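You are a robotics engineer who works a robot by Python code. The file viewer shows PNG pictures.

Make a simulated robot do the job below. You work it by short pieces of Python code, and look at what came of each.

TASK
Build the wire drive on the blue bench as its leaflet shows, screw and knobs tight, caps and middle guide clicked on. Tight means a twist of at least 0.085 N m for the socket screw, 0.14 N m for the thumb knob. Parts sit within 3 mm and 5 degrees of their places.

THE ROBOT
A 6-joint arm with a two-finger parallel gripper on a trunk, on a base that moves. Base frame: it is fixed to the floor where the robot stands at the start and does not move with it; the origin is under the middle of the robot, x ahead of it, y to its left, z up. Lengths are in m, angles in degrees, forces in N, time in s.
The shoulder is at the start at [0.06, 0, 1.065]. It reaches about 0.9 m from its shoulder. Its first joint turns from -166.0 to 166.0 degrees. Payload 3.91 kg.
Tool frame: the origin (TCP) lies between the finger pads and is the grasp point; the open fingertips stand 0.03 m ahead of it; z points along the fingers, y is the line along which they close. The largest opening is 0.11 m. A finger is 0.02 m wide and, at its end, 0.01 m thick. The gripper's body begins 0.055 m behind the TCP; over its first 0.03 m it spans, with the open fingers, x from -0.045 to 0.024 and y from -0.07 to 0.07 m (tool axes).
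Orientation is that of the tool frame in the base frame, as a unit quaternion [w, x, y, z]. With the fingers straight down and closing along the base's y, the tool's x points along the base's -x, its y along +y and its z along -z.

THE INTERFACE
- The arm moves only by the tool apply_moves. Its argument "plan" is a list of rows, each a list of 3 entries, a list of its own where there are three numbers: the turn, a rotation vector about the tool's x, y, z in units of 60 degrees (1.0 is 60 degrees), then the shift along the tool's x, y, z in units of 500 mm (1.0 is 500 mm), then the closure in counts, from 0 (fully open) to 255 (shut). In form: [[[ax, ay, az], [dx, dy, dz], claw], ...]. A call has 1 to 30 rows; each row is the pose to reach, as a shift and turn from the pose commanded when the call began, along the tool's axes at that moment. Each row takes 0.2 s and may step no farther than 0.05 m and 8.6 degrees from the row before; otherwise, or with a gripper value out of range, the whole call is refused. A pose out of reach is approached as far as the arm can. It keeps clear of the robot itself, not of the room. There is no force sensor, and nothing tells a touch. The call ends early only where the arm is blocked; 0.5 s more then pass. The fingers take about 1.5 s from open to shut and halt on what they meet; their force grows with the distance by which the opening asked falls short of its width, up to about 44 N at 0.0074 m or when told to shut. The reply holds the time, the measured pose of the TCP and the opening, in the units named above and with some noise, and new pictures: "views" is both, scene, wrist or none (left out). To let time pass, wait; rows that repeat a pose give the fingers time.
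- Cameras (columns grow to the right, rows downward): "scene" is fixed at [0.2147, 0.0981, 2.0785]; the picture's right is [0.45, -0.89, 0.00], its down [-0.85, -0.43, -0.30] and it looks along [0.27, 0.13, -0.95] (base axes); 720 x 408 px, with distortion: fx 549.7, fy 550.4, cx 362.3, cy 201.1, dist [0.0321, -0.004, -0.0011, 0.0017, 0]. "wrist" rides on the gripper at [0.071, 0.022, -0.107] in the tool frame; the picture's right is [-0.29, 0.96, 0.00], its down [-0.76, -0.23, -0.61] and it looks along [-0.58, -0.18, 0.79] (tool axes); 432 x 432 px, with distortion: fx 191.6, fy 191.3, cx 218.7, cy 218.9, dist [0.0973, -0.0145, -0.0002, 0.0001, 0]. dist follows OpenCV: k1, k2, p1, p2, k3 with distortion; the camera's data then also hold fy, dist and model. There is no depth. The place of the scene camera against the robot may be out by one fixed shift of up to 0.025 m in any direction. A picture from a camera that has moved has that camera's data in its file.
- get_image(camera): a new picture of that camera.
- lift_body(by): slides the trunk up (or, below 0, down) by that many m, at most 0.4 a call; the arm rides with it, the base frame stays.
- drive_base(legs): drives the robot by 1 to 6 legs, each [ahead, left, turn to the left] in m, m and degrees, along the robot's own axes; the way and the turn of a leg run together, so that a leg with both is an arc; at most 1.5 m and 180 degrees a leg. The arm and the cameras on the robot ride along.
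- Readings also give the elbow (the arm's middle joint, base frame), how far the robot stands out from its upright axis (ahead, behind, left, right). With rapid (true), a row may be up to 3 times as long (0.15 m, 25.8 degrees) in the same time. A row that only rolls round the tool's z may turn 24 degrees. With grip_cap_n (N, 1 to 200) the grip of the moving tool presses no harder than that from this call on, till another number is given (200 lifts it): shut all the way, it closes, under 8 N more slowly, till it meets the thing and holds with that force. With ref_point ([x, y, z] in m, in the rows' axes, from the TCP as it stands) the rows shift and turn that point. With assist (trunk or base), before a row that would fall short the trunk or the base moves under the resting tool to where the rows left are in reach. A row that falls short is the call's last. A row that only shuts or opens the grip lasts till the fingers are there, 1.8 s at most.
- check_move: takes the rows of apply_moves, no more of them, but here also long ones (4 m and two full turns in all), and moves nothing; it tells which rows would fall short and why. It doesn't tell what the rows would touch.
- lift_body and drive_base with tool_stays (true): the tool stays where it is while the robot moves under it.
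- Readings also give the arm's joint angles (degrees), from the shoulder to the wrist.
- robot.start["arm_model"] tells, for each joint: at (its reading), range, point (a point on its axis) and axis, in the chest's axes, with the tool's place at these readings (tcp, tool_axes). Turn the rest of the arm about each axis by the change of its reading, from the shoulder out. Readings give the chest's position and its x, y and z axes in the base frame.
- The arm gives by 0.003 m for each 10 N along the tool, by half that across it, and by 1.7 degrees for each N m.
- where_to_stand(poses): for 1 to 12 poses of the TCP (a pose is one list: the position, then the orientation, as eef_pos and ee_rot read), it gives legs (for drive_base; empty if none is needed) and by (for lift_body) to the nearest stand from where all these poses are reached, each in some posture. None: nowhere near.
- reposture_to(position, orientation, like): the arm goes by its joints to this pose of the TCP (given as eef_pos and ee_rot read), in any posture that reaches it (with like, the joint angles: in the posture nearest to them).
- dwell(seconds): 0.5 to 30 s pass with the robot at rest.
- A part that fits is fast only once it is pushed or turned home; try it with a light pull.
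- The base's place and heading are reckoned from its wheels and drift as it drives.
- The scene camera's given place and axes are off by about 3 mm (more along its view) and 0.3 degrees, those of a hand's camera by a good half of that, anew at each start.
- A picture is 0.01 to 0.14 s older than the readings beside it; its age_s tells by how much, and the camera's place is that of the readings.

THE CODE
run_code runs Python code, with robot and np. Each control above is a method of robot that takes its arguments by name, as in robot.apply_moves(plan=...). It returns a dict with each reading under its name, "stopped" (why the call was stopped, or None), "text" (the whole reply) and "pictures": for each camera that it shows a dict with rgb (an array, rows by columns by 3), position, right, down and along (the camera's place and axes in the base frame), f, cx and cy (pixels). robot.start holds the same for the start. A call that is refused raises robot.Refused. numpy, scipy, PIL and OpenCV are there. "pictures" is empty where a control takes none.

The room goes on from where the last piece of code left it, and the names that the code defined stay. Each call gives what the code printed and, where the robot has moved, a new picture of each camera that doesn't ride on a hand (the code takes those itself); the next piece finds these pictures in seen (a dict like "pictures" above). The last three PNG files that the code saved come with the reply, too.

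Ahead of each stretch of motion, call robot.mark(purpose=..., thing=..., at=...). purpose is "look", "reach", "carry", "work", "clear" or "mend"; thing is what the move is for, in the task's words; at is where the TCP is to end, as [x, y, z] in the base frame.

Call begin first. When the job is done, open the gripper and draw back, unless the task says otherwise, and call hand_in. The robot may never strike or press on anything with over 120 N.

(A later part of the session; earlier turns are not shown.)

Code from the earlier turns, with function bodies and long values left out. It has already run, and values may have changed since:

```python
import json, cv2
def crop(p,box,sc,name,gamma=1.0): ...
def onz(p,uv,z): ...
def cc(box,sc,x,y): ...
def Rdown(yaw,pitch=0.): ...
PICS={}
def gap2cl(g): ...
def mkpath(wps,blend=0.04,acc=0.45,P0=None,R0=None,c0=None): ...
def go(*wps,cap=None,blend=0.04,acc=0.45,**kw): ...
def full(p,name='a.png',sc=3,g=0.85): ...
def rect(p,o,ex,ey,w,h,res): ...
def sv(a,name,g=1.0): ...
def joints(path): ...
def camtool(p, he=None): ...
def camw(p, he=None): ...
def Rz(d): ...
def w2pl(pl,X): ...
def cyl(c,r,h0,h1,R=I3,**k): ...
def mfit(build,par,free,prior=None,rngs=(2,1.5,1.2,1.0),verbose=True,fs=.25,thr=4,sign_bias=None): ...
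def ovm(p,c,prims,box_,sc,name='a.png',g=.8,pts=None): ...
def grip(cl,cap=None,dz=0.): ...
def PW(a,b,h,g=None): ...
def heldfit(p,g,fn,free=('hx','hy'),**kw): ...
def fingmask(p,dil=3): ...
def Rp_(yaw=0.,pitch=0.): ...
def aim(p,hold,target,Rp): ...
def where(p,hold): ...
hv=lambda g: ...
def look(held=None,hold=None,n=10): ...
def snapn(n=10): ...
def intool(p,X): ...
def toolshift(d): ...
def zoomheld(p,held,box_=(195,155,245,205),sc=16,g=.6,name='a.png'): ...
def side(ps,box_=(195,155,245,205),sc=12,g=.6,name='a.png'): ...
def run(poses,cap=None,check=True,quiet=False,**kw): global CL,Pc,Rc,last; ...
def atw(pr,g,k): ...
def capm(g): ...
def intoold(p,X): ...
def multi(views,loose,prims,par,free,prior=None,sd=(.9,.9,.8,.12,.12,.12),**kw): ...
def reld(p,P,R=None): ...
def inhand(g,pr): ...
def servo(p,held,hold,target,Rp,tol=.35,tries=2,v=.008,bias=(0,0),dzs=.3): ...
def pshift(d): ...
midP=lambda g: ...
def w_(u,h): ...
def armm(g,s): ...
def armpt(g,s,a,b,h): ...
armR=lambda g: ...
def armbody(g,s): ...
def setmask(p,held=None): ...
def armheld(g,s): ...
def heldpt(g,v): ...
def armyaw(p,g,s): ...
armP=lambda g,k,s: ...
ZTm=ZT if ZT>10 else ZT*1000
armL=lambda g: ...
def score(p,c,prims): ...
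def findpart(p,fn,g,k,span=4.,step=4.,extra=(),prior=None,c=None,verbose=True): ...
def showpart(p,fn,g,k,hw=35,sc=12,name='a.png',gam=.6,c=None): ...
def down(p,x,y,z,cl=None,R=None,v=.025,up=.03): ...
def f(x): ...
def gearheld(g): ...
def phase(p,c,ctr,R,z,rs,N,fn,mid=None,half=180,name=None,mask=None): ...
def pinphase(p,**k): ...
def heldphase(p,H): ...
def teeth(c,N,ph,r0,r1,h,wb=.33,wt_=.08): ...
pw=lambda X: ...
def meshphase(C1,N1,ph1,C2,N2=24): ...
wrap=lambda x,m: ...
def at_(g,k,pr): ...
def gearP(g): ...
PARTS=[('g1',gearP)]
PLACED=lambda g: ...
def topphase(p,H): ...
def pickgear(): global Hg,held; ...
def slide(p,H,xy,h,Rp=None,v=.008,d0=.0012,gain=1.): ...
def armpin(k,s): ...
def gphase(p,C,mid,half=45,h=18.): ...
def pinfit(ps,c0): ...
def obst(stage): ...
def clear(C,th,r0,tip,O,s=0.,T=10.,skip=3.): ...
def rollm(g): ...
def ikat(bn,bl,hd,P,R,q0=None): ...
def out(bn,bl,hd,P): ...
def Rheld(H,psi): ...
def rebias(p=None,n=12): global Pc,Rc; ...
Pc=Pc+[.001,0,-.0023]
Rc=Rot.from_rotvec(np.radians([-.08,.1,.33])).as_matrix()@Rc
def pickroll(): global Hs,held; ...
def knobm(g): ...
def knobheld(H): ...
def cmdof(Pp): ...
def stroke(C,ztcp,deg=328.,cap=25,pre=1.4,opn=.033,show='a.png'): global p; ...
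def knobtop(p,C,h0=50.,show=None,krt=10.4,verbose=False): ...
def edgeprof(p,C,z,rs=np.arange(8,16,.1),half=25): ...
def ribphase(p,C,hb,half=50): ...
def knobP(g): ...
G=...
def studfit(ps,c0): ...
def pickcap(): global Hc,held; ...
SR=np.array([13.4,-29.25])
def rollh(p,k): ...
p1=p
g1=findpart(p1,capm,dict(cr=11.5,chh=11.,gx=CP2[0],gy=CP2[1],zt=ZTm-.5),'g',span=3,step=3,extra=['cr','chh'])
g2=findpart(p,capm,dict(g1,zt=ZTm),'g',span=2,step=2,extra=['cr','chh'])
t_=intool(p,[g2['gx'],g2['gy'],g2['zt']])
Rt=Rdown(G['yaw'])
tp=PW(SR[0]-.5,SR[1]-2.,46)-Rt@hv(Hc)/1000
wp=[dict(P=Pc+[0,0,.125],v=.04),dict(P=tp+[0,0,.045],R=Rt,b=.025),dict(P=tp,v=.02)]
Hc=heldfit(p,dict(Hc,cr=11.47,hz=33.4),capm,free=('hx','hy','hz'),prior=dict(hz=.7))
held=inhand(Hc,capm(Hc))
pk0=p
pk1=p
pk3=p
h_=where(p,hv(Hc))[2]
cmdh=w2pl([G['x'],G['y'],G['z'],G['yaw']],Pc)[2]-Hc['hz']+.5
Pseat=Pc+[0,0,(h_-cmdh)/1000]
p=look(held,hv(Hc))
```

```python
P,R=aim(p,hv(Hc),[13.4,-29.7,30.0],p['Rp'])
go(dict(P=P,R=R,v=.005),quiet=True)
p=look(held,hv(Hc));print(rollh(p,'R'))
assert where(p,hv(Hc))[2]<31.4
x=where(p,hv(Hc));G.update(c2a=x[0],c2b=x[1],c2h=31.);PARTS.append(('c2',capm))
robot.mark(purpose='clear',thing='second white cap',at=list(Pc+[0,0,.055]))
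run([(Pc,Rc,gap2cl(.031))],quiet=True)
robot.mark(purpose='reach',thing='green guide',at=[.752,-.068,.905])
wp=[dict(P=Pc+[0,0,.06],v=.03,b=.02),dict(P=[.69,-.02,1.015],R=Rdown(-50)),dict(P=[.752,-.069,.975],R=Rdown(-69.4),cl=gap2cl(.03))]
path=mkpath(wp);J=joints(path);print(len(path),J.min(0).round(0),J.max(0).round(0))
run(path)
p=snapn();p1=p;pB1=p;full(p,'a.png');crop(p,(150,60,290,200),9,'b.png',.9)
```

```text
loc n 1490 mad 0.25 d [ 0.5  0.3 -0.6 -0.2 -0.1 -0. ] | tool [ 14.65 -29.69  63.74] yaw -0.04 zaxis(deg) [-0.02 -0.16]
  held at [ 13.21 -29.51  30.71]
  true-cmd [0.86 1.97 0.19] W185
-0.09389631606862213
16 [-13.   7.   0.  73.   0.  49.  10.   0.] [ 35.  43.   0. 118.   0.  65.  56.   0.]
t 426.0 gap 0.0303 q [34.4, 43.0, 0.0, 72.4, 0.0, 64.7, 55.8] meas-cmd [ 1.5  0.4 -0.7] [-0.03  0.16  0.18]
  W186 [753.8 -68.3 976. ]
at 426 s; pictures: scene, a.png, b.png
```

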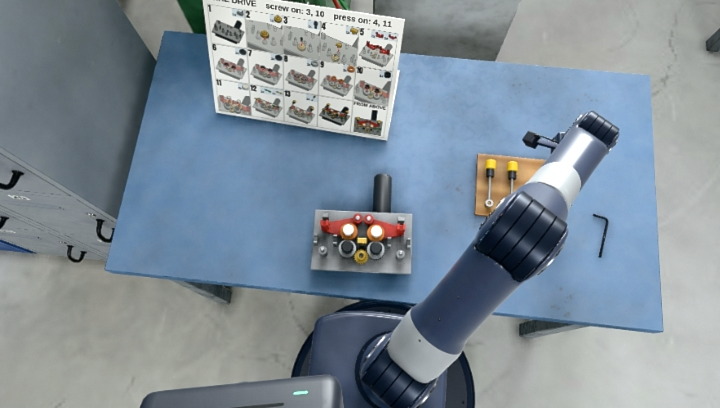

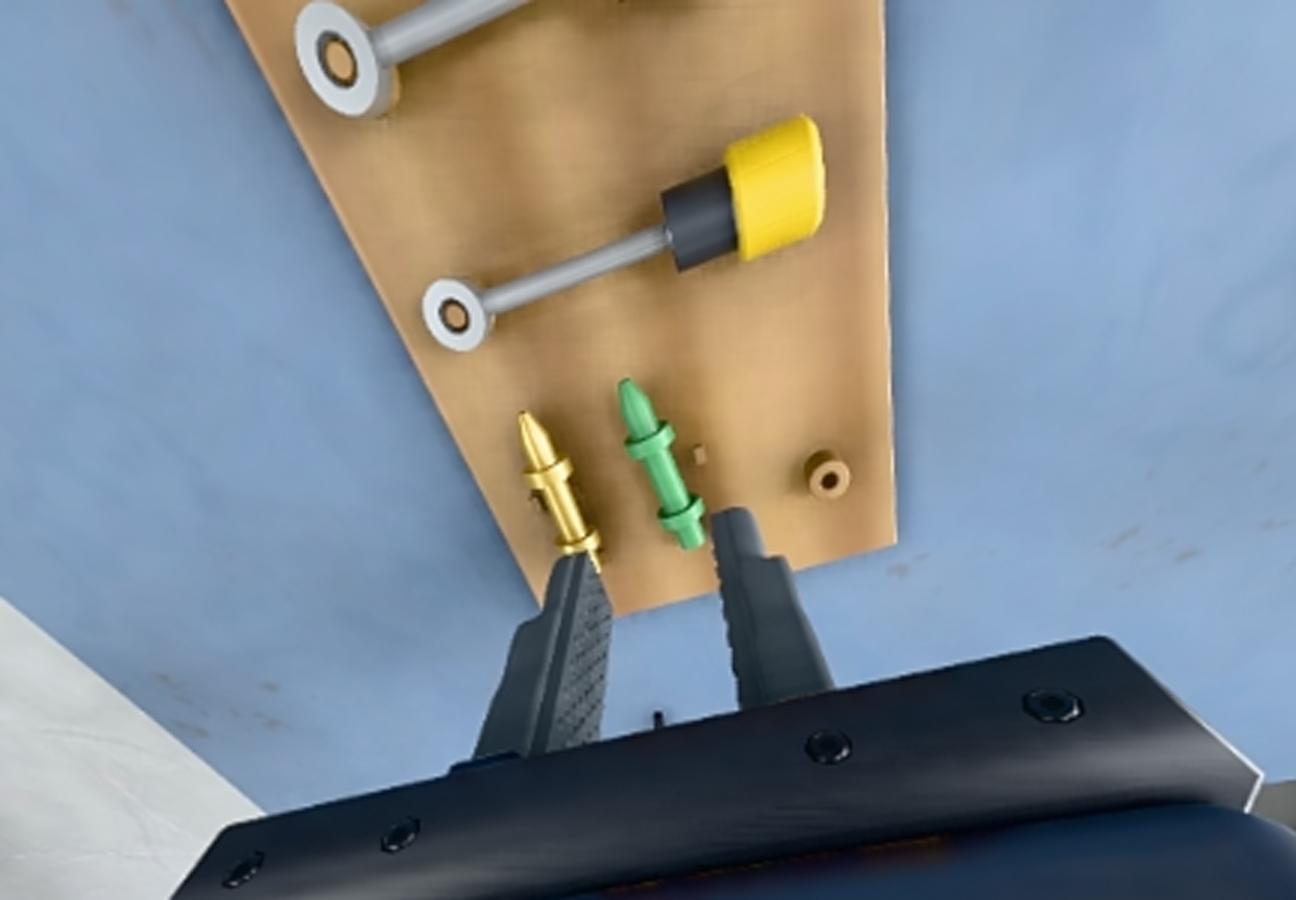

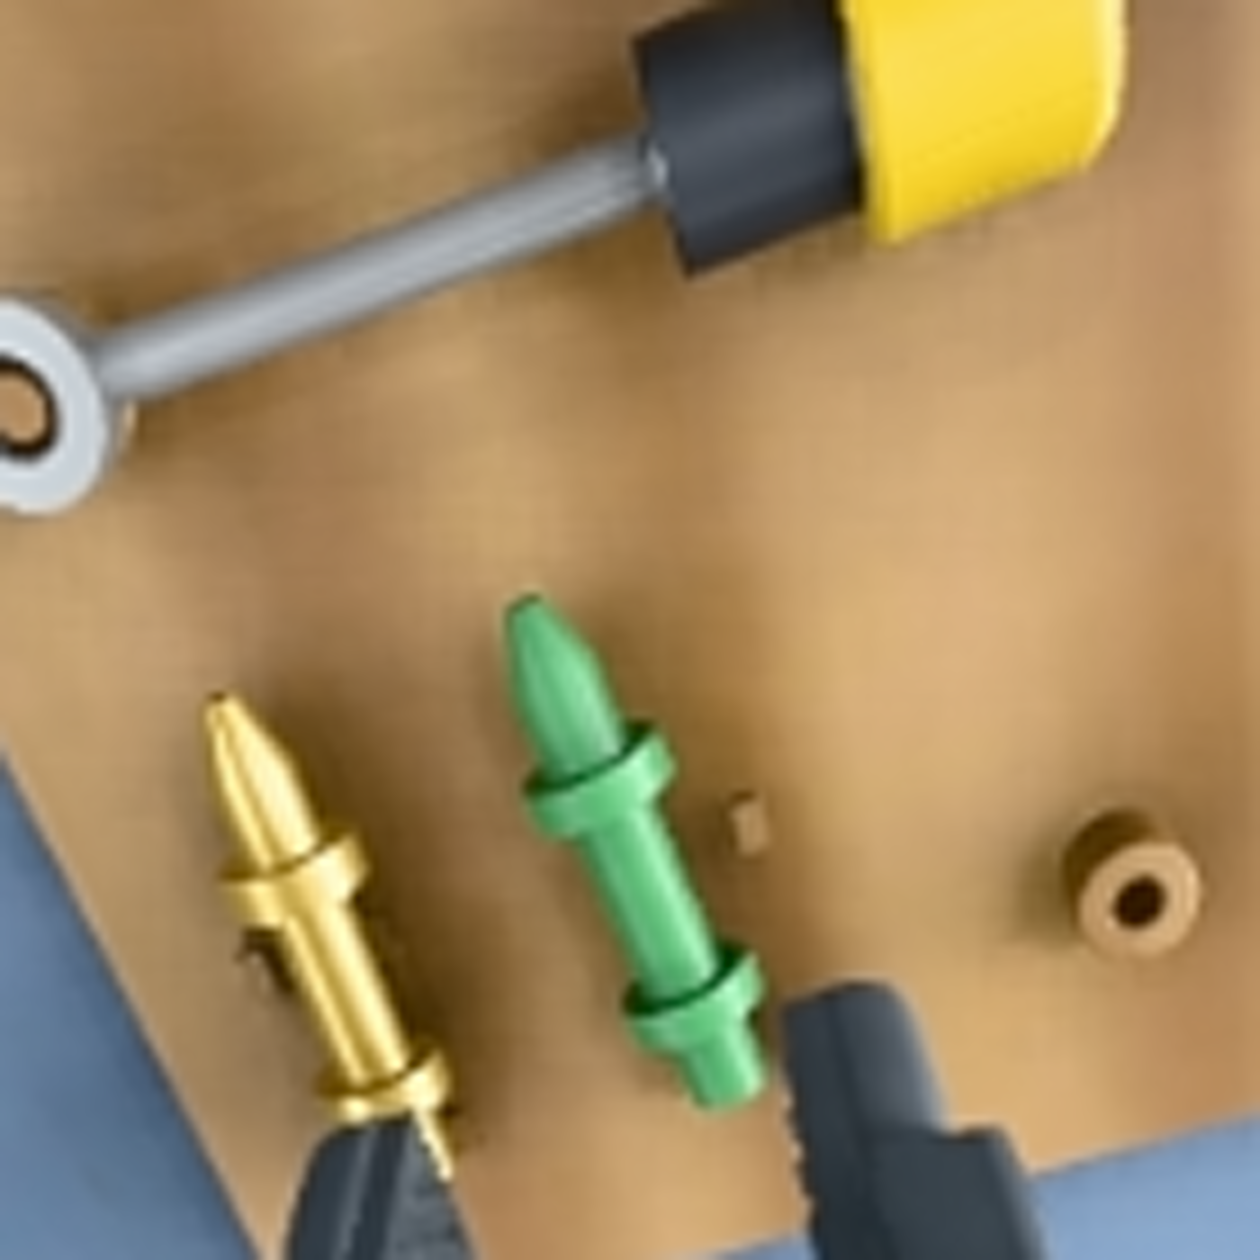

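```python
RA=np.array([[0,0,1.],[1,0,0],[0,1,0]])   # local z -> x, local x -> y, local y -> z
def guidem(g):
    return [cyl((0,0),g['ur'],-g['ul0'],g['ul1'],R=RA,use='sb',n=30,ns=40),cyl((0,0),g['uc'],g['ui'],g['uo'],R=RA,n=40,ns=5),cyl((0,0),g['uc'],-g['uo'],-g['ui'],R=RA,n=40,ns=5),
            cyl((0,0),g['ut'],g['ul1'],g['ul2'],R=RA,use='t',n=14,wt=.7)]
c=camw(pB1);bx=(150,60,290,200)
tip=onz(c,cc(bx,9,524,600),.8763)*1000;c1=onz(c,cc(bx,9,600,790),.8763)*1000;c2=onz(c,cc(bx,9,695,1015),.8763)*1000;bl=onz(c,cc(bx,9,730,1095),.8763)*1000
print(tip,c1,c2,bl,np.linalg.norm(c1-c2),np.linalg.norm(tip-bl))
m=(c1+c2)/2
U=dict(ur=5.,uc=8.3,ui=12.,uo=17.,ul0=29.,ul1=27.,ul2=39.,ut=2.,ux=m[0],uy=m[1],uyaw=np.degrees(np.arctan2(*(c1-c2)[1::-1])),zt=876.3)
setmask(pB1)
U=mfit(lambda g:[(pB1,c,atw(guidem(g),g,'u'))],U,['ux','uy','uyaw','ur','uc','ui','uo','ul0','ul2'],rngs=(2,1.5,1.2,1))
ovm(pB1,c,atw(guidem(U),U,'u'),(190,115,250,195),14,'a.png',g=.9)
q=PICS['W154'];ct=camtool(q)
im=rect(ct,np.array([.010,.010,-.035]),np.array([0,.001,0]),np.array([0,0,.001]),35,72,.06) if False else rect(dict(ct,rgb=q['rgb']),np.array([.010,.010,.035]),np.array([0,.001,0]),np.array([0,0,-.001]),35,60,.06)
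im=np.ascontiguousarray(im)
for y in range(10,45,5): cv2.line(im,(int((y-10)/.06),0),(int((y-10)/.06),12),(255,0,0),1)
for z in range(35,-25,-5): cv2.line(im,(0,int((35-z)/.06)),(14,int((35-z)/.06)),(255,0,0),1)
sv(im,'b.png',.8);print(q['rd']['finger_gap'])
```

```text
[741.3135 -40.1616 876.3   ] [750.715  -59.3773 876.3   ] [764.3907 -86.169  876.3   ] [770.0246 -96.9383 876.3   ] 30.08019442073843 63.623328056200265
n 199 mad 0.094 ux=756.81(0.07) uy=-70.86(0.08) uyaw=117.65(0.23) ur=4.93(0.08) uc=8.37(0.10) ui=11.82(0.10) uo=16.85(0.11) ul0=28.10(0.27) ul2=34.76(0.28)
0.0328
at 426 s; pictures: a.png, b.png
```

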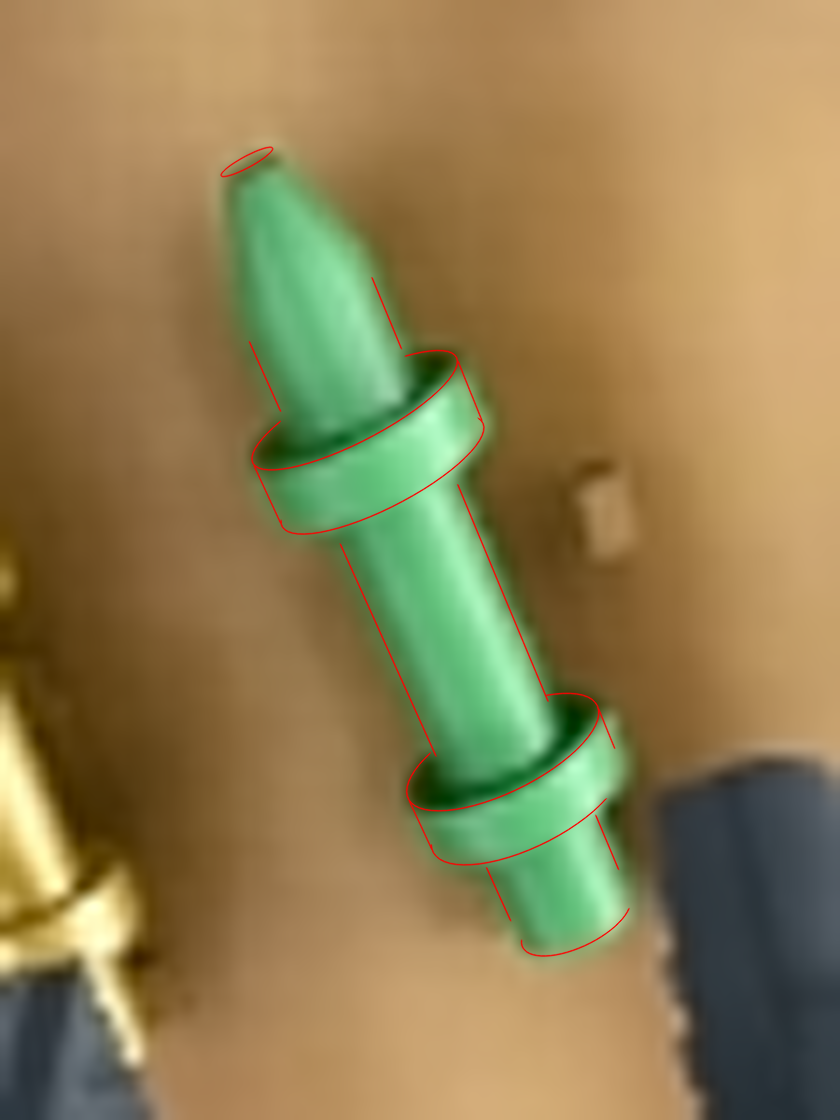

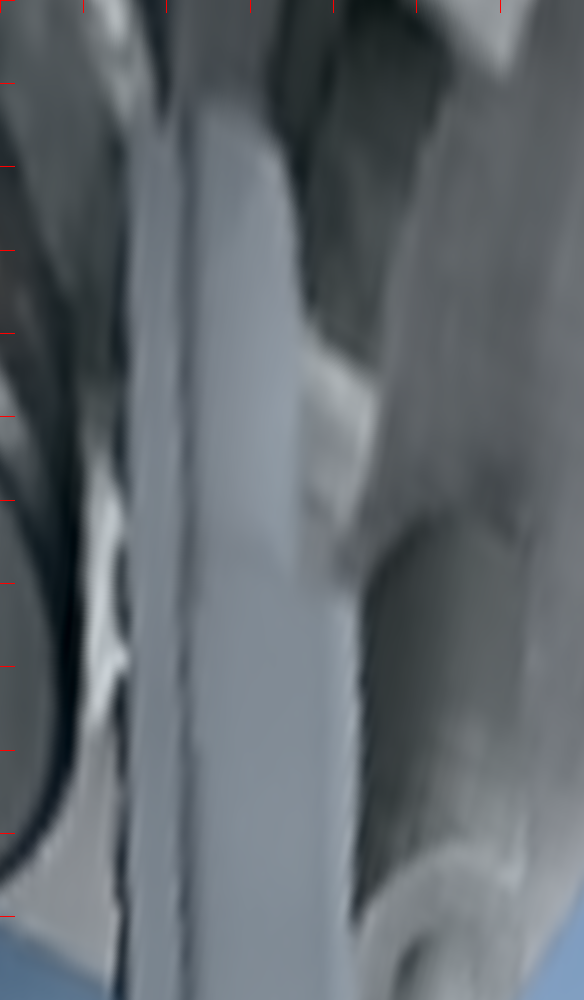

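```python
ZU=876.4
Rg=Rdown(U['uyaw']-180)
down(pB1,U['ux'],U['uy'],ZU-3.2+30+17,gap2cl(.018),R=Rg,v=.025,up=.02)
p=snapn();setmask(p);pB2=p
U2=mfit(lambda g:[(p,camw(p),atw(guidem(g),g,'u'))],U,['ux','uy','uyaw','zt'],rngs=(3,2,1.5,1.2,1))
print(intool(p,[U2['ux'],U2['uy'],U2['zt']]),intool(p,[U2['ux'],U2['uy'],U2['zt']]+Rz(U2['uyaw'])@[30,0,0]))
ovm(p,camw(p),atw(guidem(U2),U2,'u'),(150,100,280,210),10,'a.png',g=.9);
```

```text
t 427.4 gap 0.018 q [34.7, 48.0, 0.0, 74.3, 0.1, 57.8, 48.2] meas-cmd [-0.4  0.9  1.1] [-0.01  0.24  0.42]
  W187 [754.5 -69.8 920.8]
n 152 mad 0.104 ux=757.31(0.06) uy=-70.07(0.26) uyaw=117.53(0.18) zt=877.02(0.56)
[-1.7085  2.5069 43.7591] [28.2908  2.6567 43.884 ]
at 427 s; pictures: scene, a.png
```

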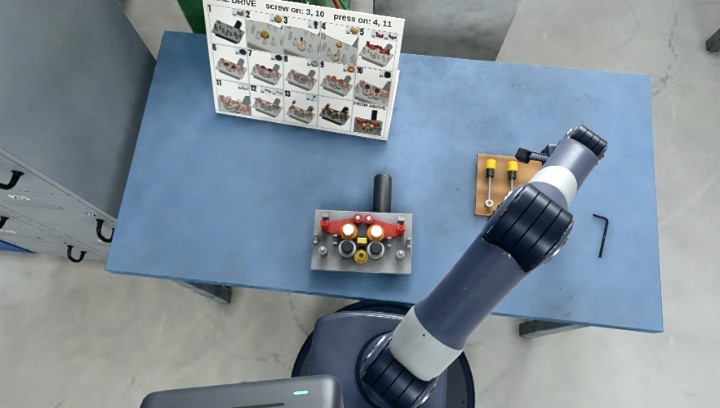

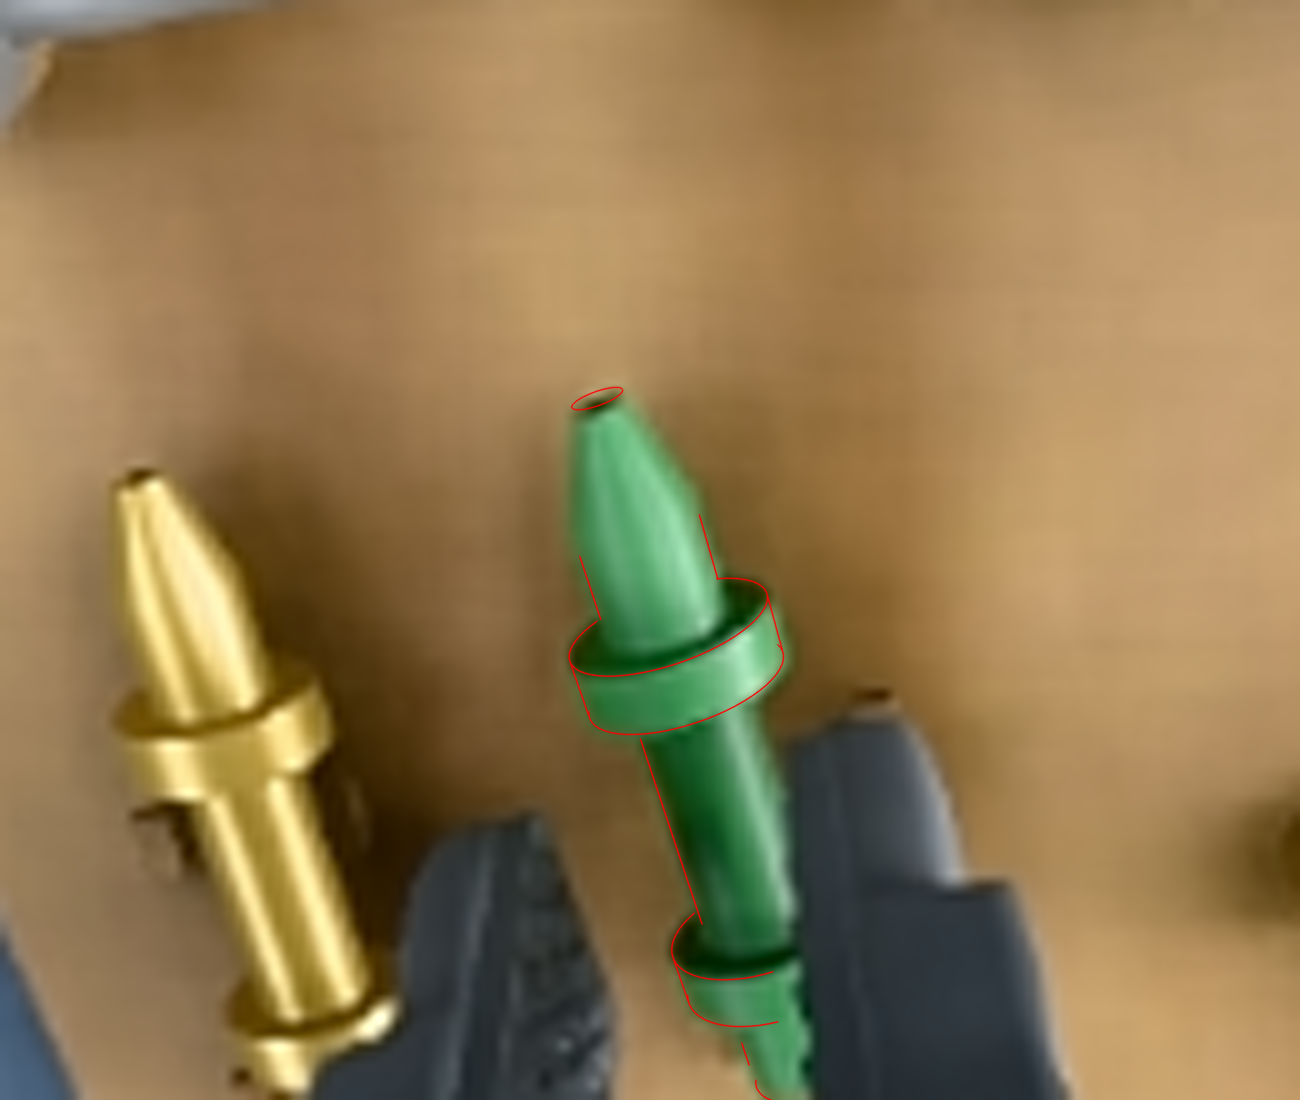

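```python
t_=intool(p,[U2['ux'],U2['uy'],U2['zt']])
P=toolshift([t_[0]-.1,t_[1],t_[2]-26.9])
go(dict(P=P+[0,0,.009],cl=gap2cl(.020),v=.012,b=.004),dict(P=P,v=.01))
p=snapn();setmask(p);p2=p
Hu=dict(U,hx=0.,hy=0.,hz=26.9,rx=0.,ry=0.,rz=180.)
Hu=heldfit(p,Hu,guidem,free=('hx','hy','hz','rz'),prior=dict(hz=1.),rngs=(3,2,1.5,1.2,1))
ovm(dict(p,gm=fingmask(p)),camtool(p),inhand(Hu,guidem(Hu)),(170,130,270,230),12,'a.png',g=.8);
```

```text
t 428.5 gap 0.0197 q [34.7, 50.1, 0.0, 73.7, 0.1, 56.4, 48.3] meas-cmd [ 0.4  0.4 -0. ] [-0.01  0.24  0.16]
  W188 [758.  -71.9 904.3]
n 179 mad 0.130 hx=0.95(0.18) hy=-0.33(0.08) hz=27.18(0.35) rz=179.74(0.15)
at 429 s; pictures: scene, a.png
```

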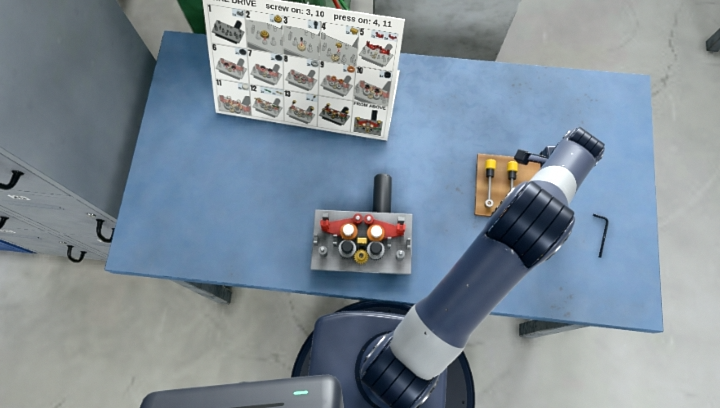

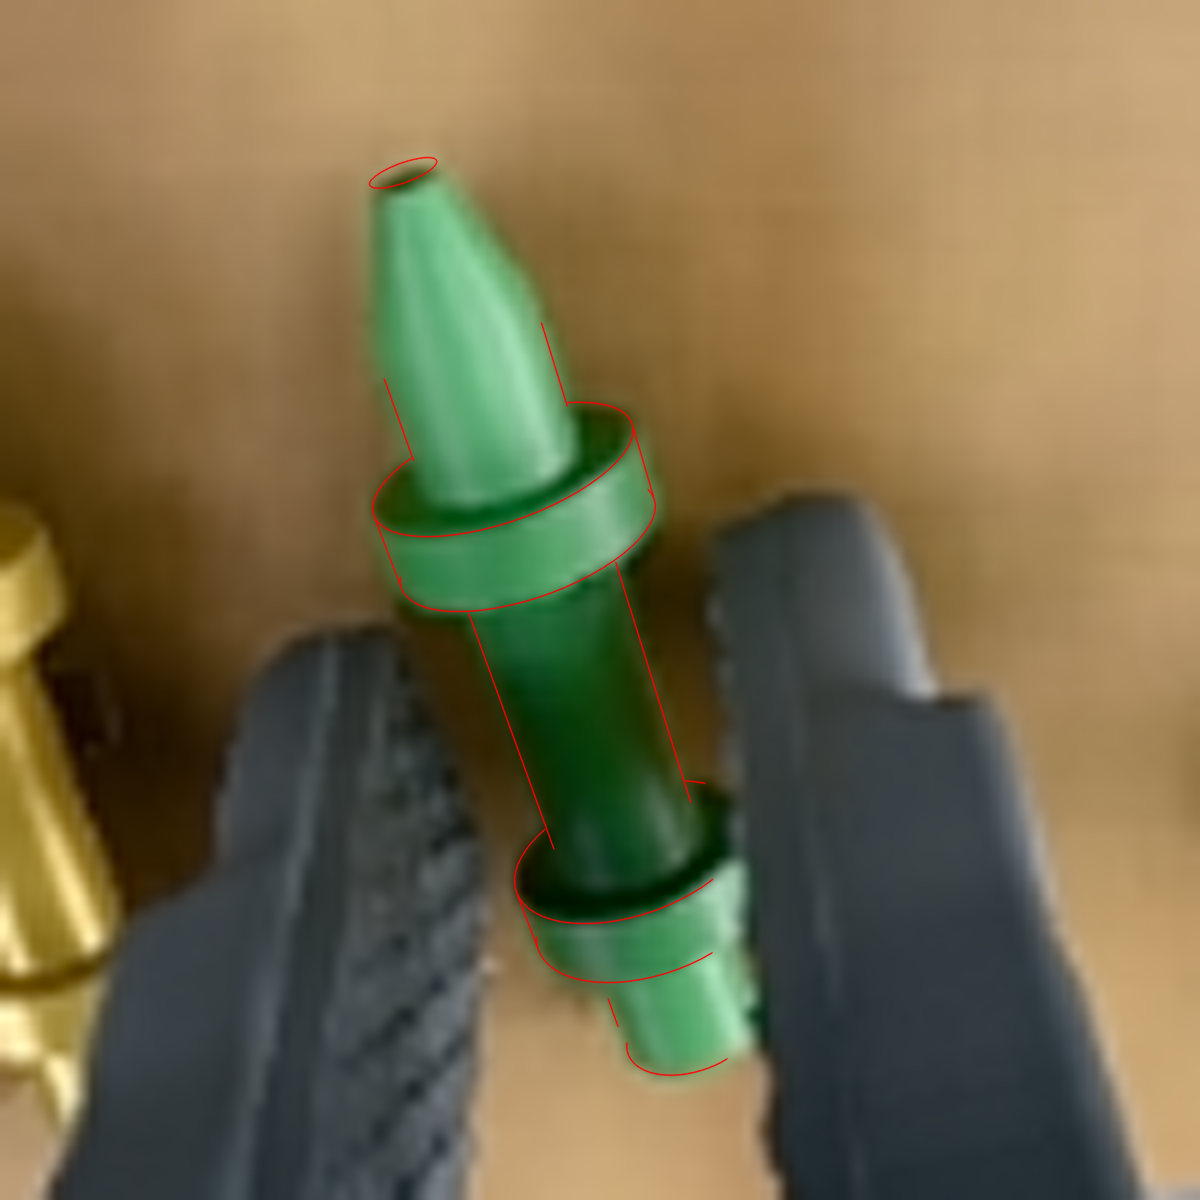

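```python
grip(255,cap=25);p=snapn();p3=p
Hu=heldfit(p,Hu,guidem,free=('hx','hy','hz','rz'),prior=dict(hz=.7),rngs=(2,1.5,1.2,1))
Hb=heldfit(p,Hu,guidem,free=('hx','hy','hz','rz','ry'),prior=dict(hz=1.),rngs=(1.5,1.2,1))
ovm(dict(p,gm=fingmask(p)),camtool(p),inhand(Hu,guidem(Hu)),(170,130,270,230),10,'a.png',g=.8);
```

```text
t 429.5 gap 0.0087 q [34.7, 50.2, 0.0, 73.6, 0.0, 56.6, 48.3] meas-cmd [0.3 0.1 0.1] [0.01 0.5  0.16]
  W189 [758.  -72.2 904.4]
n 118 mad 0.167 hx=1.24(0.21) hy=0.51(0.12) hz=27.05(0.46) rz=180.80(0.24)
n 117 mad 0.167 hx=1.30(0.26) hy=0.53(0.13) hz=26.93(0.53) rz=180.81(0.25) ry=0.01(0.50)
at 430 s; pictures: scene, a.png
```

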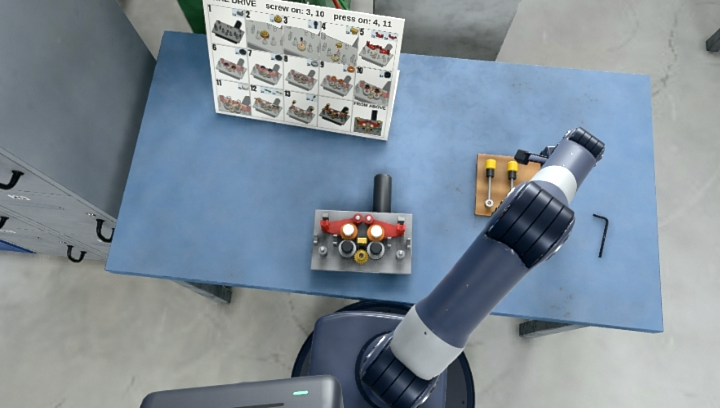

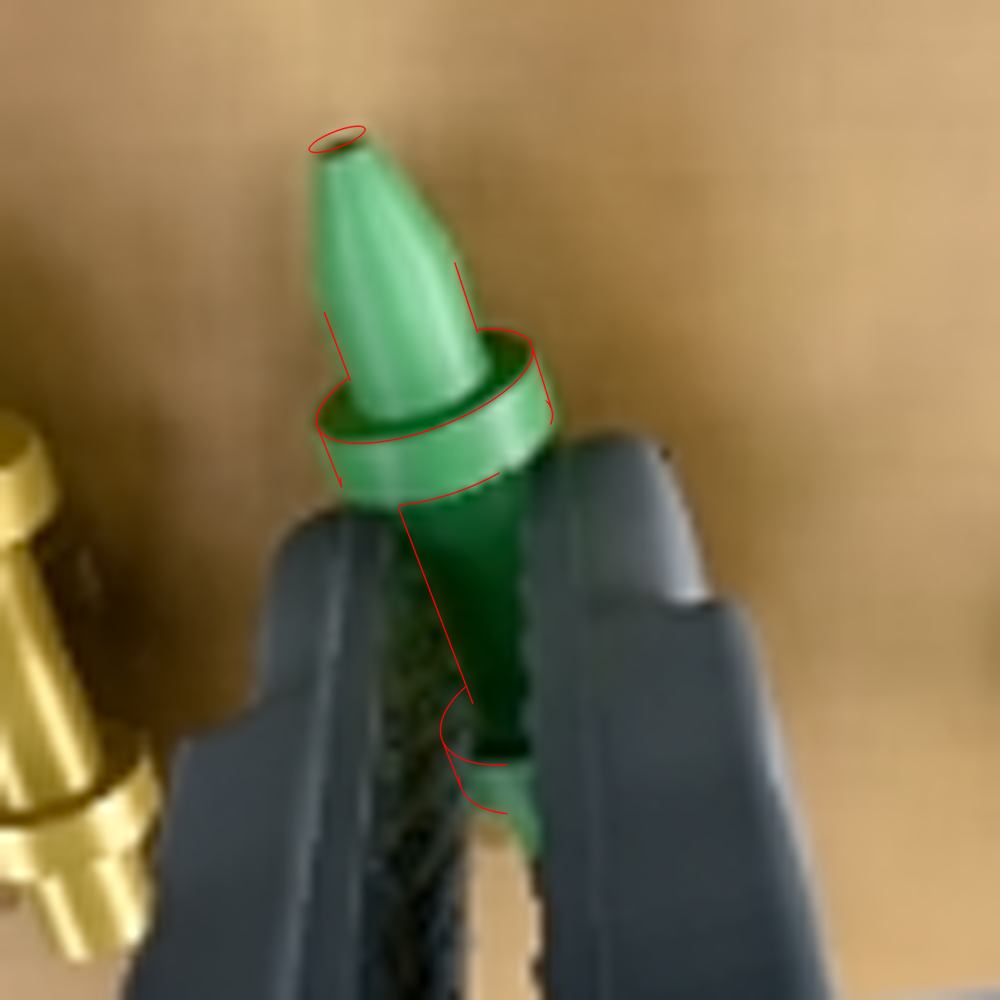

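```python
Hu=heldfit(p,dict(Hu,rz=180.,hz=27.3),guidem,free=('hx','hy'),rngs=(1.5,1.2,1))
def guideheld(H): return inhand(H,guidem(H)+[cyl((0,0),5.,H['ul1'],H['ul2'],R=RA,use='',wt=0)])
held=guideheld(Hu)
BG=(G['bf1']+G['bf2'])/2;CG=np.array([G['am'],-BG])
robot.mark(purpose='carry',thing='green guide',at=list(PW(*CG,51)))
Rt=Rdown(G['yaw']-90);tp=PW(CG[0]-.5,CG[1]-2.,42)-Rt@hv(Hu)/1000
wp=[dict(P=Pc+[0,0,.11],v=.035),dict(P=tp+[0,0,.05],R=Rt,b=.025),dict(P=tp,v=.02)]
run(mkpath(wp,acc=.4))
p=look(held,hv(Hu));Hb=heldfit(p,Hu,guidem,free=('hx','hy','ry'))
zoomheld(p,held,(160,110,280,230),7,g=.8);full(p,'b.png')
```

```text
n 117 mad 0.182 hx=1.14(0.06) hy=0.24(0.06)
t 433.5 gap 0.0087 q [-2.8, 9.7, 0.0, 122.3, 0.1, 48.1, 89.1] meas-cmd [-0.3 -0.5  2.2] [0.06 0.1  0.34]
  loc n 965 mad 0.30 d [-0.   2.  -0.  -0.1  0.4  0.1] | tool [ -5.35 -80.69  70.75] yaw -89.61 zaxis(deg) [-0.39  0.07]
  held at [ -5.31 -79.51  43.45]
  true-cmd [0.47 1.4  1.45] W190
n 106 mad 0.152 hx=1.13(0.10) hy=0.31(0.06) ry=0.07(0.47)
at 433 s; pictures: scene, a.png, b.png
```

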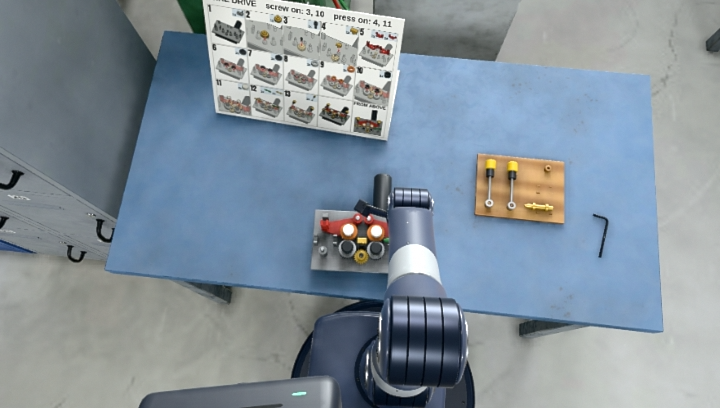

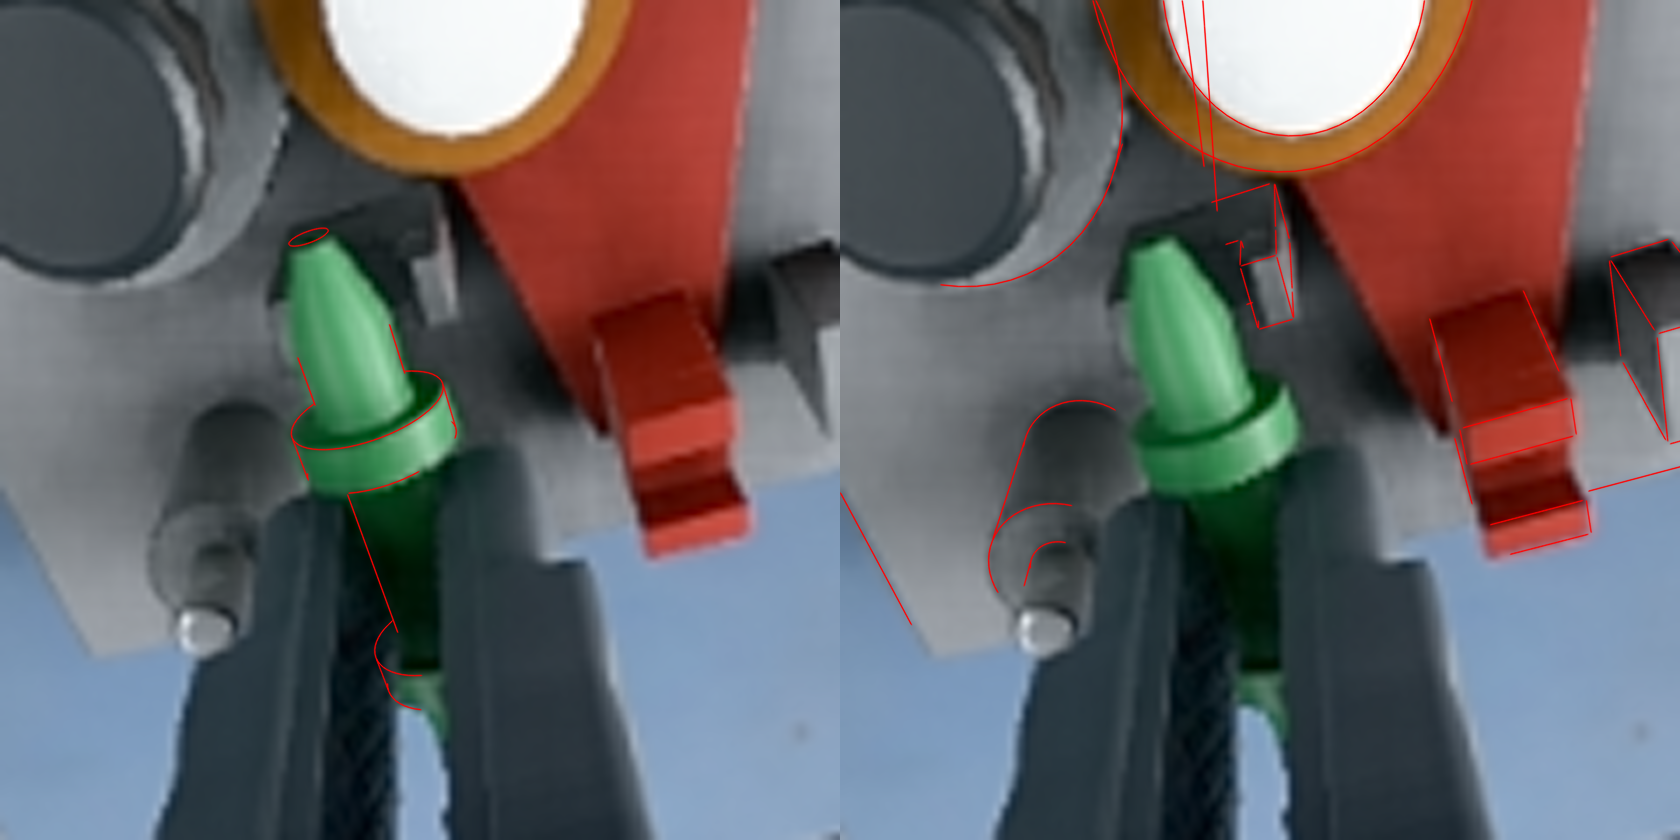

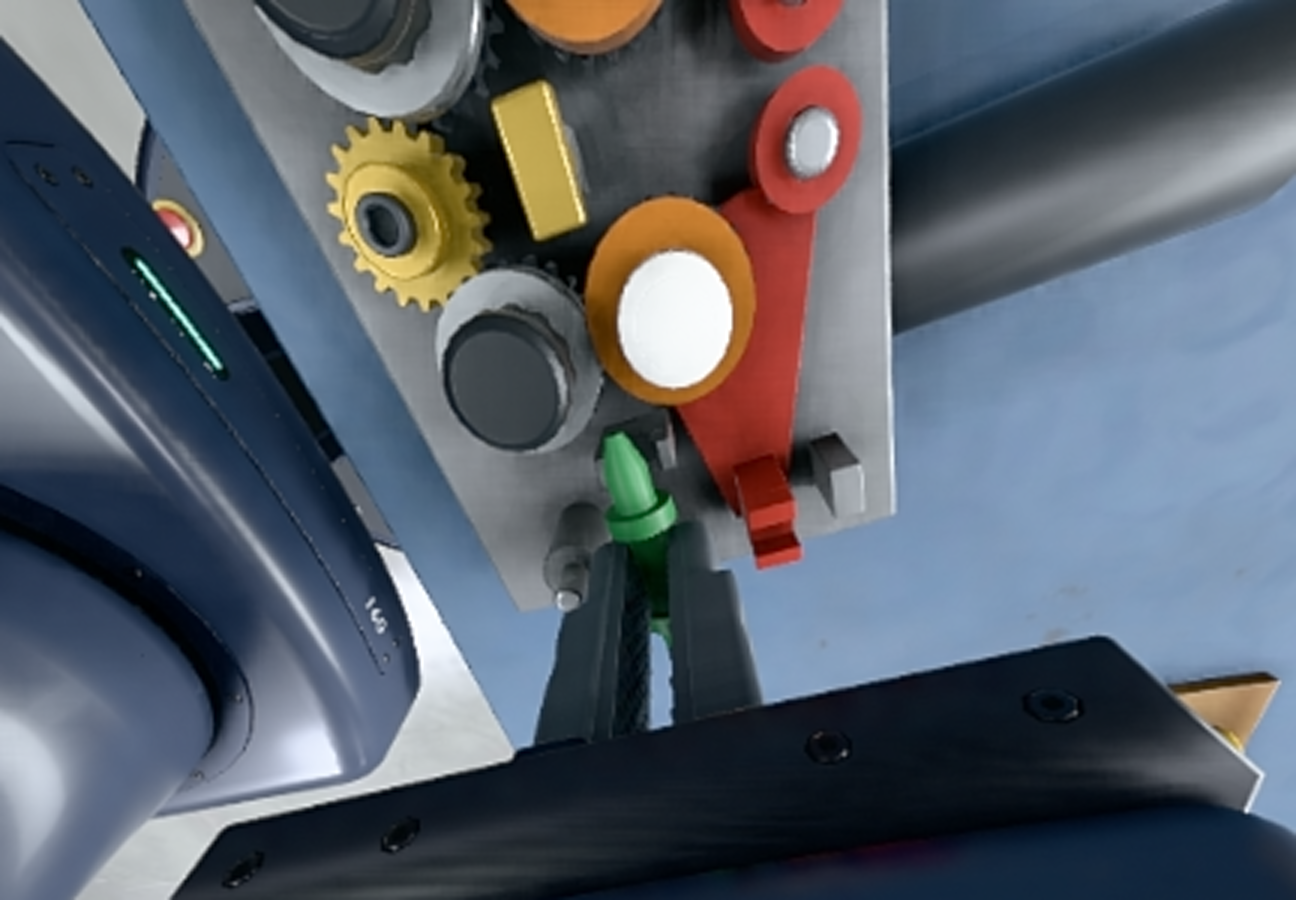

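```python
slide(p,Hu,CG,36.,Rp=Rp_(-90),gain=.85,v=.006)
p=look(held,hv(Hu))
assert np.linalg.norm(where(p,hv(Hu))[:2]-CG)<1.3
slide(p,Hu,CG,30.5,gain=.9,v=.004,d0=.0004)
p=look(held,hv(Hu));Hb=heldfit(p,Hu,guidem,free=('hx','hy','ry'))
zoomheld(p,held,(170,120,260,220),9,g=.7)
```

```text
t 434.3 gap 0.0087 q [-3.0, 10.8, 0.0, 122.8, 0.1, 46.0, 89.8] meas-cmd [ 1.  -0.1  1.2] [0.04 0.16 0.06]
  loc n 953 mad 0.29 d [ 0.3  2.6 -0.4 -0.1  0.3  0.1] | tool [ -3.98 -79.91  63.12] yaw -90.17 zaxis(deg) [ 0.02 -0.04]
  held at [ -3.74 -78.79  35.81]
  true-cmd [1.83 1.67 1.26] W191
Traceback (most recent call last):
  File "code203", line 3, in <module>
    assert np.linalg.norm(where(p,hv(Hu))[:2]-CG)<1.3
           ^^^^^^^^^^^^^^^^^^^^^^^^^^^^^^^^^^^^^^^^^^
AssertionError
at 434 s; pictures: scene
```

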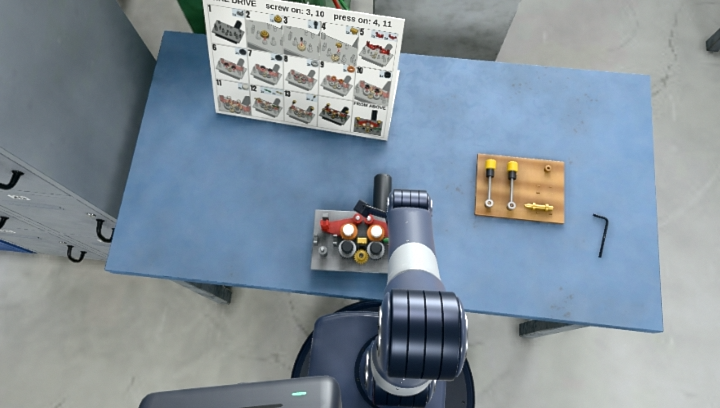

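```python
slide(p,Hu,CG+[.15,0],31.,gain=.8,v=.004,d0=.0004)
p=look(held,hv(Hu));Hb=heldfit(p,Hu,guidem,free=('hx','hy','ry'))
zoomheld(p,held,(170,120,260,220),9,g=.7)
```

```text
t 435.1 gap 0.0087 q [-3.1, 11.5, 0.0, 123.4, 0.1, 44.7, 89.9] meas-cmd [0.6 0.6 0.5] [0.07 0.   0.06]
  loc n 914 mad 0.30 d [-0.2  2.3  0.1 -0.1  0.3  0.2] | tool [ -5.03 -79.59  58.05] yaw -90.15 zaxis(deg) [ 0.07 -0.08]
  held at [ -4.75 -78.49  30.75]
  true-cmd [1.74 2.12 1.01] W192
n 112 mad 0.246 hx=1.24(0.12) hy=0.24(0.07) ry=0.53(0.55)
at 435 s; pictures: scene, a.png
```

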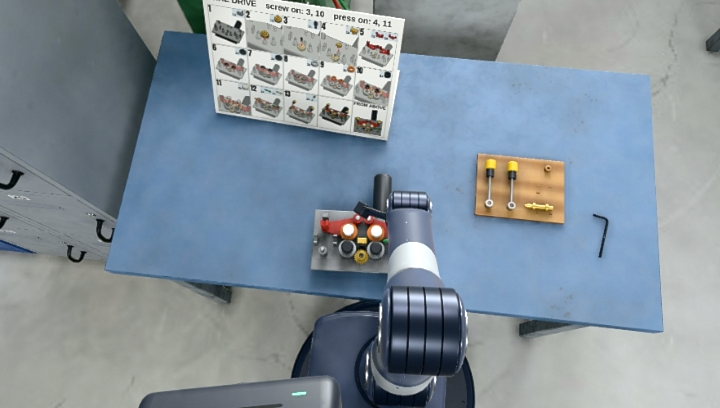

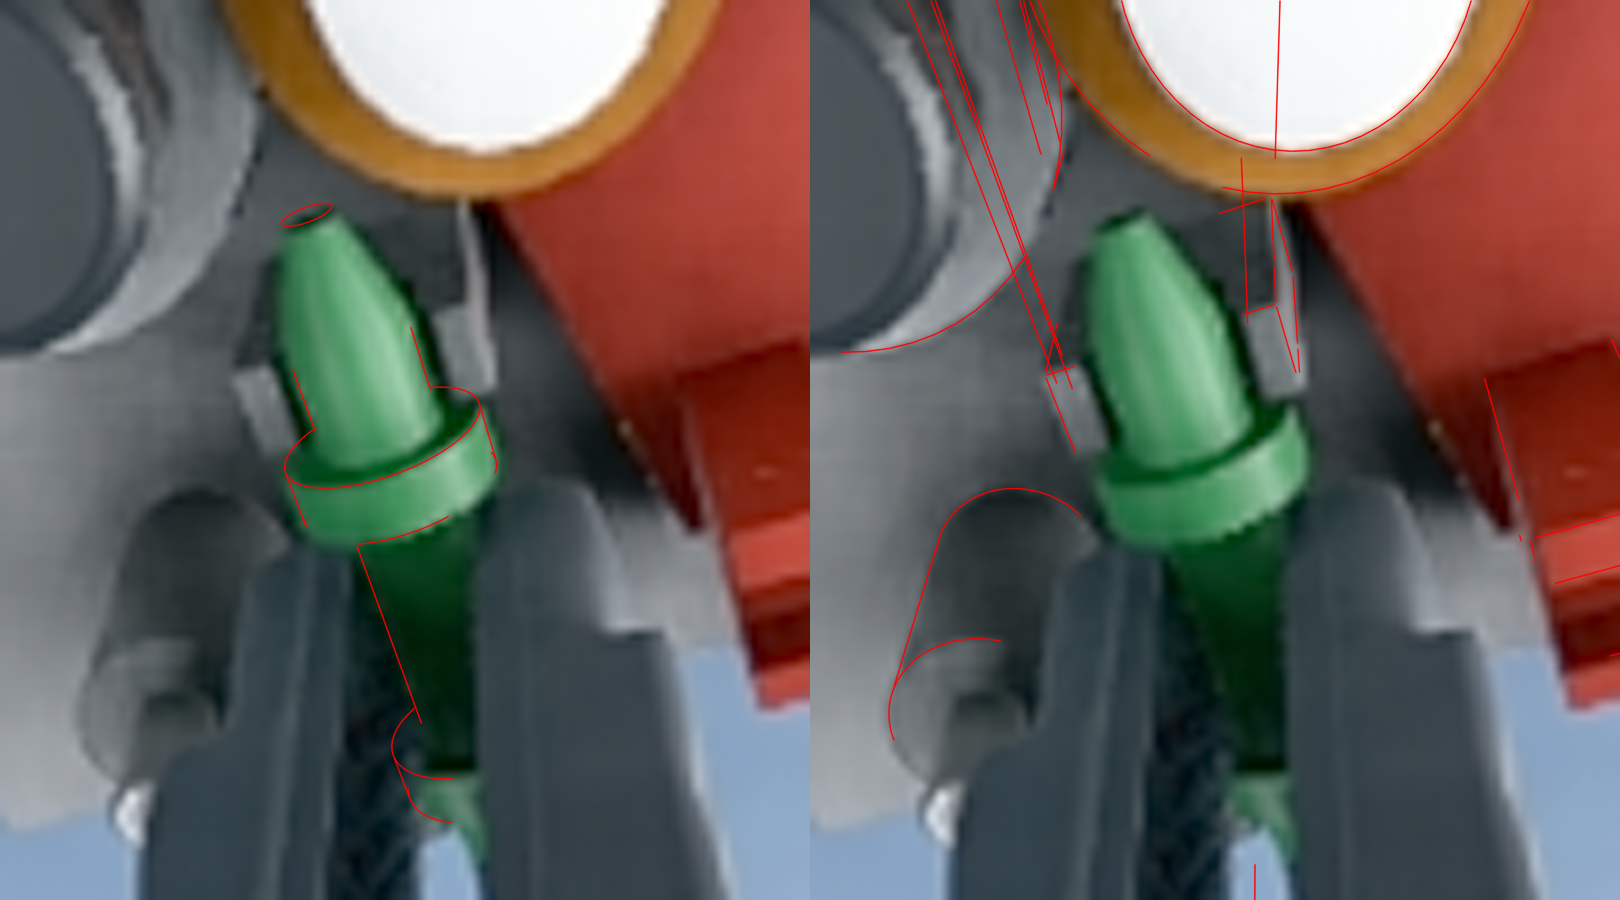

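```python
slide(p,Hu,CG+[.2,0],23.5,gain=.8,v=.005,d0=.0004)
p=look(held,hv(Hu));Hb=heldfit(p,Hu,guidem,free=('hx','hy','ry'))
zoomheld(p,held,(170,120,260,220),9,g=.7)
```

```text
t 435.7 gap 0.0087 q [-3.0, 12.6, 0.0, 123.9, 0.2, 43.2, 89.8] meas-cmd [-0.6  0.3  1.7] [0.04 0.16 0.31]
  loc n 894 mad 0.30 d [ 0.   1.9  0.2 -0.1  0.2  0. ] | tool [ -5.53 -79.57  51.32] yaw -90.12 zaxis(deg) [0.09 0.03]
  held at [ -5.24 -78.41  24.02]
  true-cmd [1.34 2.51 1.53] W193
n 102 mad 0.251 hx=1.21(0.13) hy=0.16(0.08) ry=0.56(0.57)
at 436 s; pictures: scene, a.png
```

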